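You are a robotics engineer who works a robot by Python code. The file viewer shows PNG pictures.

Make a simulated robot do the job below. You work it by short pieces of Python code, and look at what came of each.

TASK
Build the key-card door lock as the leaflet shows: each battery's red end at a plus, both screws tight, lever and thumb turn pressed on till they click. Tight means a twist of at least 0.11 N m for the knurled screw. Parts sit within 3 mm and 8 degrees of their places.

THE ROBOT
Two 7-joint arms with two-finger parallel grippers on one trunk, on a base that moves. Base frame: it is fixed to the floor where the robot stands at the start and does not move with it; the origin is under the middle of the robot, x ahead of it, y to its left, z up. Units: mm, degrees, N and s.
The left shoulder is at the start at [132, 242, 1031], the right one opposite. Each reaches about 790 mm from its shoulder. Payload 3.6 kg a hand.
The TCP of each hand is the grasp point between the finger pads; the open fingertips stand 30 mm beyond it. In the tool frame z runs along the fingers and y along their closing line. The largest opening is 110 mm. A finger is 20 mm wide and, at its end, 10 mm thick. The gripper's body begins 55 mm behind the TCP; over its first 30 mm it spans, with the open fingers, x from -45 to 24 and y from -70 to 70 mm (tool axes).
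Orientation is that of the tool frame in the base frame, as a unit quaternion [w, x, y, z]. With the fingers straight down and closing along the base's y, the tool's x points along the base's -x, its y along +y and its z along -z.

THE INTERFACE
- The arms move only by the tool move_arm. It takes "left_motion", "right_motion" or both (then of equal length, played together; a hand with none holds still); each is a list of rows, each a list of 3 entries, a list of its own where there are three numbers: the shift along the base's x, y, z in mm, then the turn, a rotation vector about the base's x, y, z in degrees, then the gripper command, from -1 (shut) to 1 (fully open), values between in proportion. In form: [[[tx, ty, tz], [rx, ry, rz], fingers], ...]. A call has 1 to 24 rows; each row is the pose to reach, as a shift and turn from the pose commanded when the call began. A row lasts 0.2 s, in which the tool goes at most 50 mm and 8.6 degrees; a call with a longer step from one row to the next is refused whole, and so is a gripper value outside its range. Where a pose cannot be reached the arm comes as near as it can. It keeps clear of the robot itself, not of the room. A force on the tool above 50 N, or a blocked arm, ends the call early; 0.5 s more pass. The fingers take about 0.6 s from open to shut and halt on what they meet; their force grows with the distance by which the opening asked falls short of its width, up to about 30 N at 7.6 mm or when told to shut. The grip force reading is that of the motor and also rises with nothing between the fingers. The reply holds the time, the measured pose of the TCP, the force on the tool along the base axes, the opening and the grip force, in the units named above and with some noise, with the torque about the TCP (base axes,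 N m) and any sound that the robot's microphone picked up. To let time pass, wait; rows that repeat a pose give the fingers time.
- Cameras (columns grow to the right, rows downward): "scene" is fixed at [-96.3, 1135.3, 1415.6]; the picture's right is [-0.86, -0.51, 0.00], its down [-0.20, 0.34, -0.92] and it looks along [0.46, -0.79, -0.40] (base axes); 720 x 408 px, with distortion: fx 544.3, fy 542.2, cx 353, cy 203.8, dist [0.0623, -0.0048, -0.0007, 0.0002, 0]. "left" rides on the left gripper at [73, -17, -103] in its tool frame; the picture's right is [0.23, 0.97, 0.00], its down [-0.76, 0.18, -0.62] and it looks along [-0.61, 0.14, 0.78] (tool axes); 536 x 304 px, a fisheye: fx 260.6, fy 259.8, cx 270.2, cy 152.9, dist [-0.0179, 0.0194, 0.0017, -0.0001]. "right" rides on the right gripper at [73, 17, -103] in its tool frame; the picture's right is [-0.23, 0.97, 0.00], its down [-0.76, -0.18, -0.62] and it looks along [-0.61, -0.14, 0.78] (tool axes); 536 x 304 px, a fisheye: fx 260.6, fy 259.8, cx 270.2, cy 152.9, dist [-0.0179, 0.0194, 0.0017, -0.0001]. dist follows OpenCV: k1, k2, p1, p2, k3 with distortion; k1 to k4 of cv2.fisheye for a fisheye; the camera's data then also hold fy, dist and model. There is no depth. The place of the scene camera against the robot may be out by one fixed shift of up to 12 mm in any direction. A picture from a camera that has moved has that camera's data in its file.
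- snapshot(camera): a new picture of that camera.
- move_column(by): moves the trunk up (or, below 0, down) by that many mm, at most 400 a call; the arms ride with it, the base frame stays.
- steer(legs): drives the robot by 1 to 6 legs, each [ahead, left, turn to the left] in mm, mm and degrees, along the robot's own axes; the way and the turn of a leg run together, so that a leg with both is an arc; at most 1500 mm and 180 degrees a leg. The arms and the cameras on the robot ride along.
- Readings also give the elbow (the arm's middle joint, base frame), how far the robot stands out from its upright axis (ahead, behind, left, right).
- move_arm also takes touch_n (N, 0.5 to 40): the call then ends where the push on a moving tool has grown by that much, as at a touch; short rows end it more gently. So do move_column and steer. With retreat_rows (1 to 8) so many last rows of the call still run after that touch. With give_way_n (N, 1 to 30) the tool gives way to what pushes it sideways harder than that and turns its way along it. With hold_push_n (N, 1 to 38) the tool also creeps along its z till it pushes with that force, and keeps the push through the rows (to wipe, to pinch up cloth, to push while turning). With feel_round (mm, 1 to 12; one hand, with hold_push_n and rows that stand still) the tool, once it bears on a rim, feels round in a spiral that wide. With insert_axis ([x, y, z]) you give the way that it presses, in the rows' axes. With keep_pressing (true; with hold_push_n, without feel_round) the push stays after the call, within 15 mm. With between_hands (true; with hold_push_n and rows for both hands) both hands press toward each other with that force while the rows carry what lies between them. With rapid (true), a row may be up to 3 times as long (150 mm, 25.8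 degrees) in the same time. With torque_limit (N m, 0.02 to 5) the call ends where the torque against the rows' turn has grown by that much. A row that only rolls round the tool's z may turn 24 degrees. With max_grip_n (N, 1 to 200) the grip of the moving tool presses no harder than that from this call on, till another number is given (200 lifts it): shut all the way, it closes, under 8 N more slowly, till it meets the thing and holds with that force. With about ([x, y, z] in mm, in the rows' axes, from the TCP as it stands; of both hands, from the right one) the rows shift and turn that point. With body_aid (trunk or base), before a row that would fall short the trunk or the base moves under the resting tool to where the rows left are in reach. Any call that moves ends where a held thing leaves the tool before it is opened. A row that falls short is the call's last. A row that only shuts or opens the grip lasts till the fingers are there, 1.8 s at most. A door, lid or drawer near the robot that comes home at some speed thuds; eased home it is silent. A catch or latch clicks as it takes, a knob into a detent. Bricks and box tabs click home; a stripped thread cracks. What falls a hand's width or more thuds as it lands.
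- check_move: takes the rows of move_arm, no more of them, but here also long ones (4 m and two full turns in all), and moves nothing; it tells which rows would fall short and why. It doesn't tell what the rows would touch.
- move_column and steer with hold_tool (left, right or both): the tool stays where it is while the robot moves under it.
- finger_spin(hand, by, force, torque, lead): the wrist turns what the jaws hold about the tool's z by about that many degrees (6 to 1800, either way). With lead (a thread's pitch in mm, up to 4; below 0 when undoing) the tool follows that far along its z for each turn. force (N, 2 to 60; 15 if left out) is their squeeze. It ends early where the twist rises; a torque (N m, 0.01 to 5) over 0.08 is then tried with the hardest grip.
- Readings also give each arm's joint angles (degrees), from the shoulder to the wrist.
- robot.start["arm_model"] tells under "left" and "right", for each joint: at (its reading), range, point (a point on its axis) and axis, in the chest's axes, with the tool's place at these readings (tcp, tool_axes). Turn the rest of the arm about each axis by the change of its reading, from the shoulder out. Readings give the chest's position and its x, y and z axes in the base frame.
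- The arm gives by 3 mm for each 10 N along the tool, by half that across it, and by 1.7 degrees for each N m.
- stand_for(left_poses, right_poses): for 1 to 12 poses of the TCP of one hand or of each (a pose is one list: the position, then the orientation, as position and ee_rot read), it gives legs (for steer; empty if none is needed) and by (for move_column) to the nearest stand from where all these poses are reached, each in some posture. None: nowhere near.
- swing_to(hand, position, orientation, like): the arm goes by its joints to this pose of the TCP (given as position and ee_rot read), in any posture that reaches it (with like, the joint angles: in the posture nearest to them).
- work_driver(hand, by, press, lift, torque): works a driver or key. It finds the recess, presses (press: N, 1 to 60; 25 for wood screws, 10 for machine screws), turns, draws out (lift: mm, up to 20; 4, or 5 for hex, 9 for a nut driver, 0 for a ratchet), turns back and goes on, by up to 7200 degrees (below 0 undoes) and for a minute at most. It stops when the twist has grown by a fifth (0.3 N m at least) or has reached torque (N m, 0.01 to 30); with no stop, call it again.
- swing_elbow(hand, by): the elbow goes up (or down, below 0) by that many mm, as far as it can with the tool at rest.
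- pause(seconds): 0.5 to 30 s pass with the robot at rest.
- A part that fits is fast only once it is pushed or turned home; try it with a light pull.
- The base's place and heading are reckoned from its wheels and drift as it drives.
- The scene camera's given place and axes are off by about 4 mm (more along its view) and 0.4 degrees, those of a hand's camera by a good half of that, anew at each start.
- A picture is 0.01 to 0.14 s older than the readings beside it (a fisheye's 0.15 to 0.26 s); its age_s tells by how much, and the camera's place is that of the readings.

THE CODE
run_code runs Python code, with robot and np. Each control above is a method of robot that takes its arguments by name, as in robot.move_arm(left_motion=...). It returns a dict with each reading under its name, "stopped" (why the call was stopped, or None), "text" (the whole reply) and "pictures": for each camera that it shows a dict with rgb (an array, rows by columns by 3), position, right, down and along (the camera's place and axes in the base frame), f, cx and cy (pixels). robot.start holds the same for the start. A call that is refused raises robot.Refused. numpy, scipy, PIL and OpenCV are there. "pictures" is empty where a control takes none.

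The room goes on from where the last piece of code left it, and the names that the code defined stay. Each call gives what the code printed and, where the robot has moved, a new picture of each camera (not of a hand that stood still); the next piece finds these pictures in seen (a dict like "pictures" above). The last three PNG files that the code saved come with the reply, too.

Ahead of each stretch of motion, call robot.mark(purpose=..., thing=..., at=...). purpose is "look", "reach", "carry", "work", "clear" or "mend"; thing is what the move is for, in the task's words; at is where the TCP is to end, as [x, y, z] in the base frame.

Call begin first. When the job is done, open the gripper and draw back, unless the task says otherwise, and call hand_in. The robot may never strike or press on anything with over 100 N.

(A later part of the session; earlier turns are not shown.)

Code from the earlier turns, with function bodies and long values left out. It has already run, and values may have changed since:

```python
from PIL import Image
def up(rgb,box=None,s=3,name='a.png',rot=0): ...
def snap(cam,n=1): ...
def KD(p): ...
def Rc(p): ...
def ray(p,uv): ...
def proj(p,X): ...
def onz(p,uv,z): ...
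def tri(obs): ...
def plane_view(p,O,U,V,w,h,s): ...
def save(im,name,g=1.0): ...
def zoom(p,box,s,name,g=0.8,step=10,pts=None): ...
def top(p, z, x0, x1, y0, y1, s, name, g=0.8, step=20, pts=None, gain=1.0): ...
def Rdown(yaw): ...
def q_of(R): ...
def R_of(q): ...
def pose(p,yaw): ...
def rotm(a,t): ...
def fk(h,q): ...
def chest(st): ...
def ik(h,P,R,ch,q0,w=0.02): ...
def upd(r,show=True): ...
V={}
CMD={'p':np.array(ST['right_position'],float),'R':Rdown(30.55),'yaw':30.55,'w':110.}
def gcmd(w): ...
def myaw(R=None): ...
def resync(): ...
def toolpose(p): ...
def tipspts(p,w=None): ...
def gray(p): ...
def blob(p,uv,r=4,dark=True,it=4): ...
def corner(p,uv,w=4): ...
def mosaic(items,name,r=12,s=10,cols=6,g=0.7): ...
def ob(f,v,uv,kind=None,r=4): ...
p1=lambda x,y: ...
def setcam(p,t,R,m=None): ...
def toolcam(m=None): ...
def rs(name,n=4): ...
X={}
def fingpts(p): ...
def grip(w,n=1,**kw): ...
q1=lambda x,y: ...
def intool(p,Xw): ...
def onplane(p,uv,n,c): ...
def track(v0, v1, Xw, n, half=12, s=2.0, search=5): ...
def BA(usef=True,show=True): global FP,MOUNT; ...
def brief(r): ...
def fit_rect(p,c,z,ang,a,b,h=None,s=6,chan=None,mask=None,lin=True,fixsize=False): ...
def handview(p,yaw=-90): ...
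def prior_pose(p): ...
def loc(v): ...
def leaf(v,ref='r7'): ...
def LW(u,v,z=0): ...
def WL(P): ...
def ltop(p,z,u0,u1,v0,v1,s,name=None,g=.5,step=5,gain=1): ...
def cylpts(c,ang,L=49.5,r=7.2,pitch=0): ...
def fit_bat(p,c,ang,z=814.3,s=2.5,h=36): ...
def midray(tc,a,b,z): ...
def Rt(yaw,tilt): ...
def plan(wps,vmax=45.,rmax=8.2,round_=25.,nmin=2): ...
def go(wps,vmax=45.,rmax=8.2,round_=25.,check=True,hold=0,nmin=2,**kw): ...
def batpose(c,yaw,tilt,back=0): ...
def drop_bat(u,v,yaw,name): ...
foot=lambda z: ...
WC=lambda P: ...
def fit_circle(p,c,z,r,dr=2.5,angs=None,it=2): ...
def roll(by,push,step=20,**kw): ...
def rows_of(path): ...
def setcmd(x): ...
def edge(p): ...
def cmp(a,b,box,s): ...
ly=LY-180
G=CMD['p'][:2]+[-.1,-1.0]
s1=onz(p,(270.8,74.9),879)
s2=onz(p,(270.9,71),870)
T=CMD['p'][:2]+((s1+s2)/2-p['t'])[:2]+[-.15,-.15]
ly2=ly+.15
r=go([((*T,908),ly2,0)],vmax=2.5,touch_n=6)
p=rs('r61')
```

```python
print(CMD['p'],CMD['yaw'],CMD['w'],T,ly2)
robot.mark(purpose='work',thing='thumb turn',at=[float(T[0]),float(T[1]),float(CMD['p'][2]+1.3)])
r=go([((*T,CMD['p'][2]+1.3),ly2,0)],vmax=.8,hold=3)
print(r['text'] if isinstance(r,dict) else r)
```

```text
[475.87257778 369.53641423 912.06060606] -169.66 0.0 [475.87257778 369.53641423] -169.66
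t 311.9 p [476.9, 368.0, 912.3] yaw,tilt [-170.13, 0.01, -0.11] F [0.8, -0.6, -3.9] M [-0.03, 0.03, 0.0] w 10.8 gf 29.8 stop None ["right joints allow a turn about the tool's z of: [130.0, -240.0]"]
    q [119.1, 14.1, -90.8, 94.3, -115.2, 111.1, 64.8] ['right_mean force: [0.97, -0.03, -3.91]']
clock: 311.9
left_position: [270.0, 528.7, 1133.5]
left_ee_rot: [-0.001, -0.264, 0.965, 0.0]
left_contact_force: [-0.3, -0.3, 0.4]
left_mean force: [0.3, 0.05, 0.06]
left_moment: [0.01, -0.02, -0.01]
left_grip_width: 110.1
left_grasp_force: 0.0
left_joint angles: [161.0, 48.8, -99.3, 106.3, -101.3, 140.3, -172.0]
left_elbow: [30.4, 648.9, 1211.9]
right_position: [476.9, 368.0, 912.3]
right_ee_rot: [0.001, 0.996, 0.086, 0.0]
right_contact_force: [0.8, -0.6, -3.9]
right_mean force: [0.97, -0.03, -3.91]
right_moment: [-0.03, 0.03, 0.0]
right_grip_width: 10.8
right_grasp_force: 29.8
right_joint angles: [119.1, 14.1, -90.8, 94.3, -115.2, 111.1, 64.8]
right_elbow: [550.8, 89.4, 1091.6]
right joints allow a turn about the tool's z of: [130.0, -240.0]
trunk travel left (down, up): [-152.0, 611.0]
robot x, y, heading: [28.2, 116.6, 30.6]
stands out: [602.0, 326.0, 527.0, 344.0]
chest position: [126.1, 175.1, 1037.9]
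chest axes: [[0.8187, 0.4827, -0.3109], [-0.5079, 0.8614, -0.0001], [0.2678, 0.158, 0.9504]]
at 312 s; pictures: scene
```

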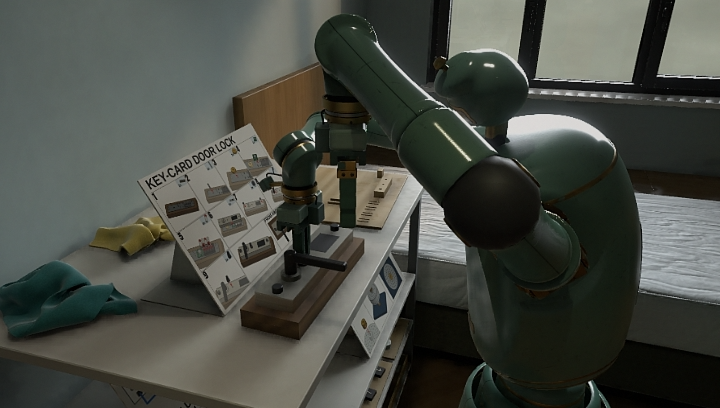

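```python
robot.mark(purpose='clear',thing='thumb turn',at=[470,320,1040])
grip(26)
r=go([((*T,985),ly2,30),((470,320,1040),ly2,100)],hold=2)
rs('r62')
s=snap('scene',8)
import inspect
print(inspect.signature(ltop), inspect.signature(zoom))
p=V['r62']
zoom(p,(0,0,536,304),2,'a.png')
zoom(s,(210,190,400,350),5,'b.png')
ltop(p,870,-70,70,-170,170,3,'c.png')
```

```text
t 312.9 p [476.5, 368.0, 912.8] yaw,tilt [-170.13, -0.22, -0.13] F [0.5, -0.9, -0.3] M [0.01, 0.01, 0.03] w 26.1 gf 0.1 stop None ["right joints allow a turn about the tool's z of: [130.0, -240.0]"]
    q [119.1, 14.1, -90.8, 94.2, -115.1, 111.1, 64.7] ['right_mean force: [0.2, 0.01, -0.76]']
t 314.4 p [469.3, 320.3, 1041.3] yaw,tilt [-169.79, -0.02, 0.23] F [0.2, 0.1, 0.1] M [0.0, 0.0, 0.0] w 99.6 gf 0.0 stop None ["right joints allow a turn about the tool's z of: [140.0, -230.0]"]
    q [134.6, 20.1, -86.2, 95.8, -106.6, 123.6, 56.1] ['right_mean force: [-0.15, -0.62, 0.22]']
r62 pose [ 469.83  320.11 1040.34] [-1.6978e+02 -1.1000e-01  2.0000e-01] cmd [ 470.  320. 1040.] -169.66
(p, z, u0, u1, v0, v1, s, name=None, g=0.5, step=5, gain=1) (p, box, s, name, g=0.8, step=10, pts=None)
at 314 s; pictures: scene, right, a.png, b.png, c.png
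```

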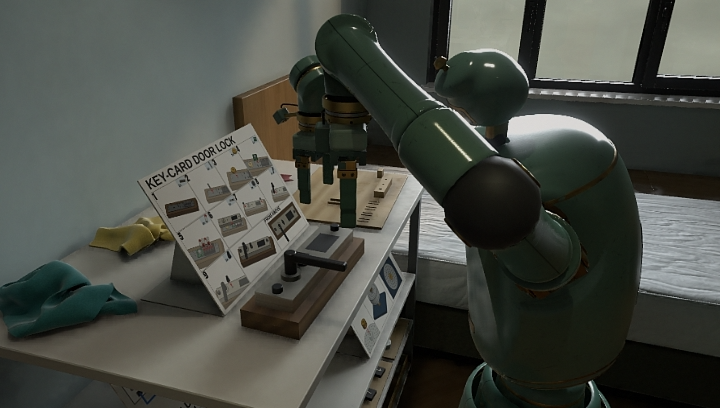

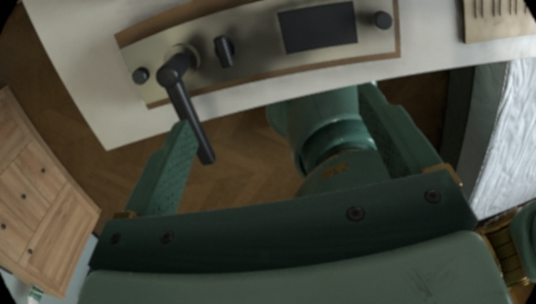

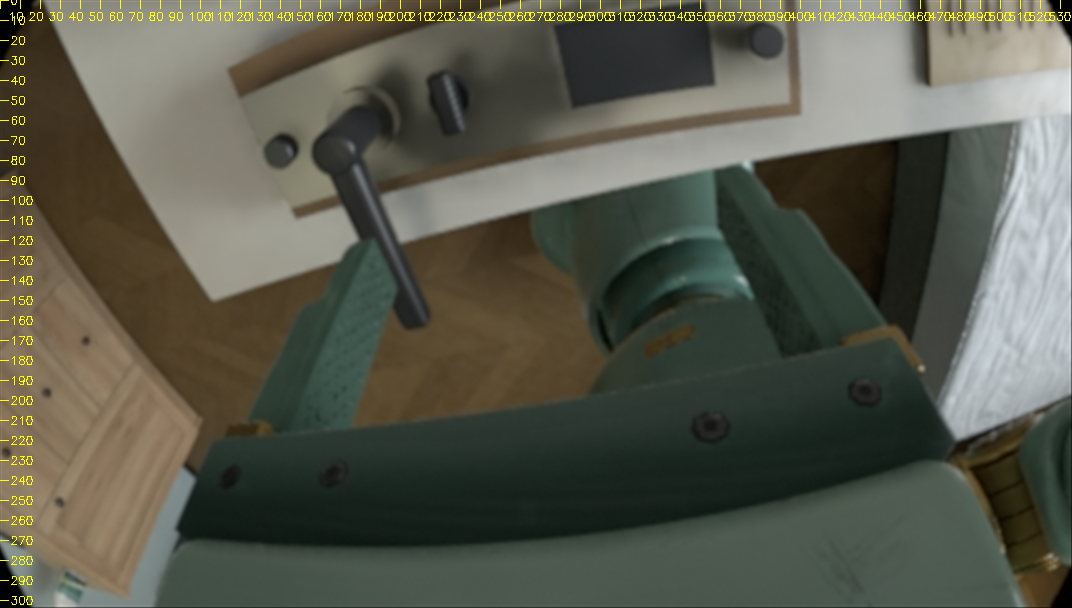

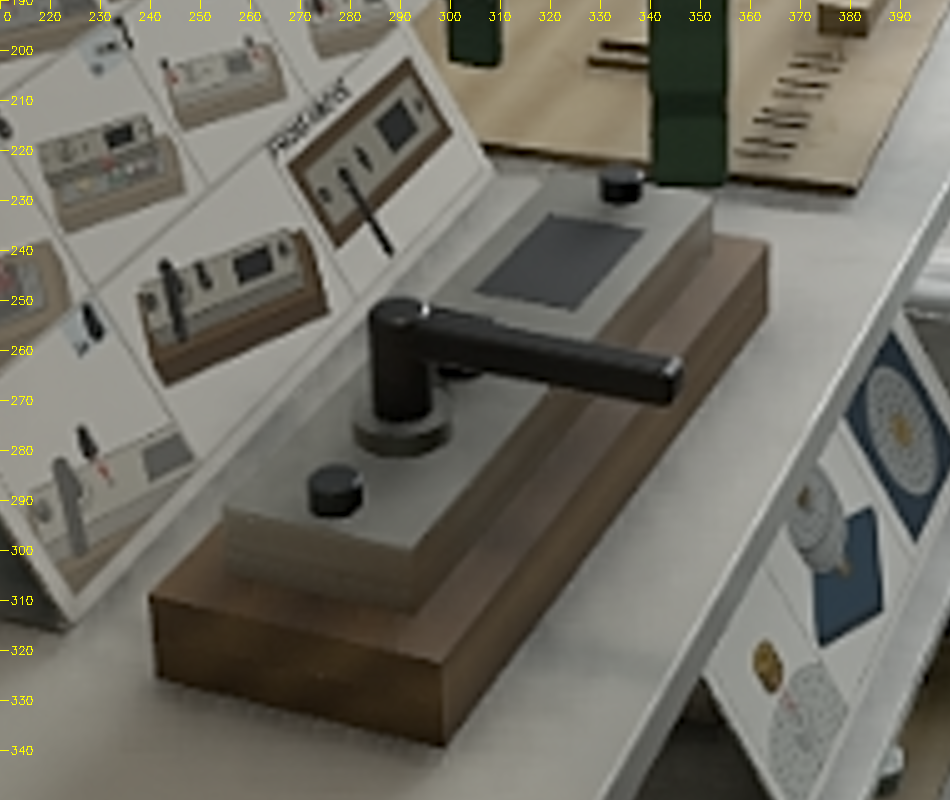

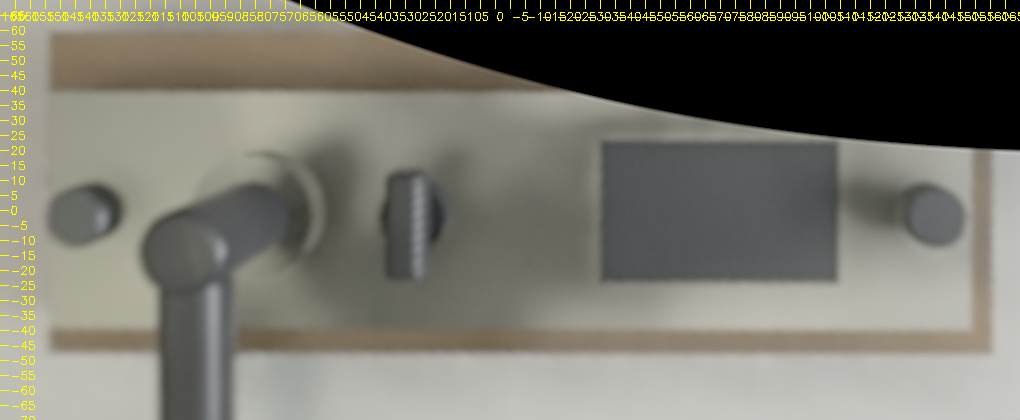

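Request:
hand_in()

```text
Handed in.
```

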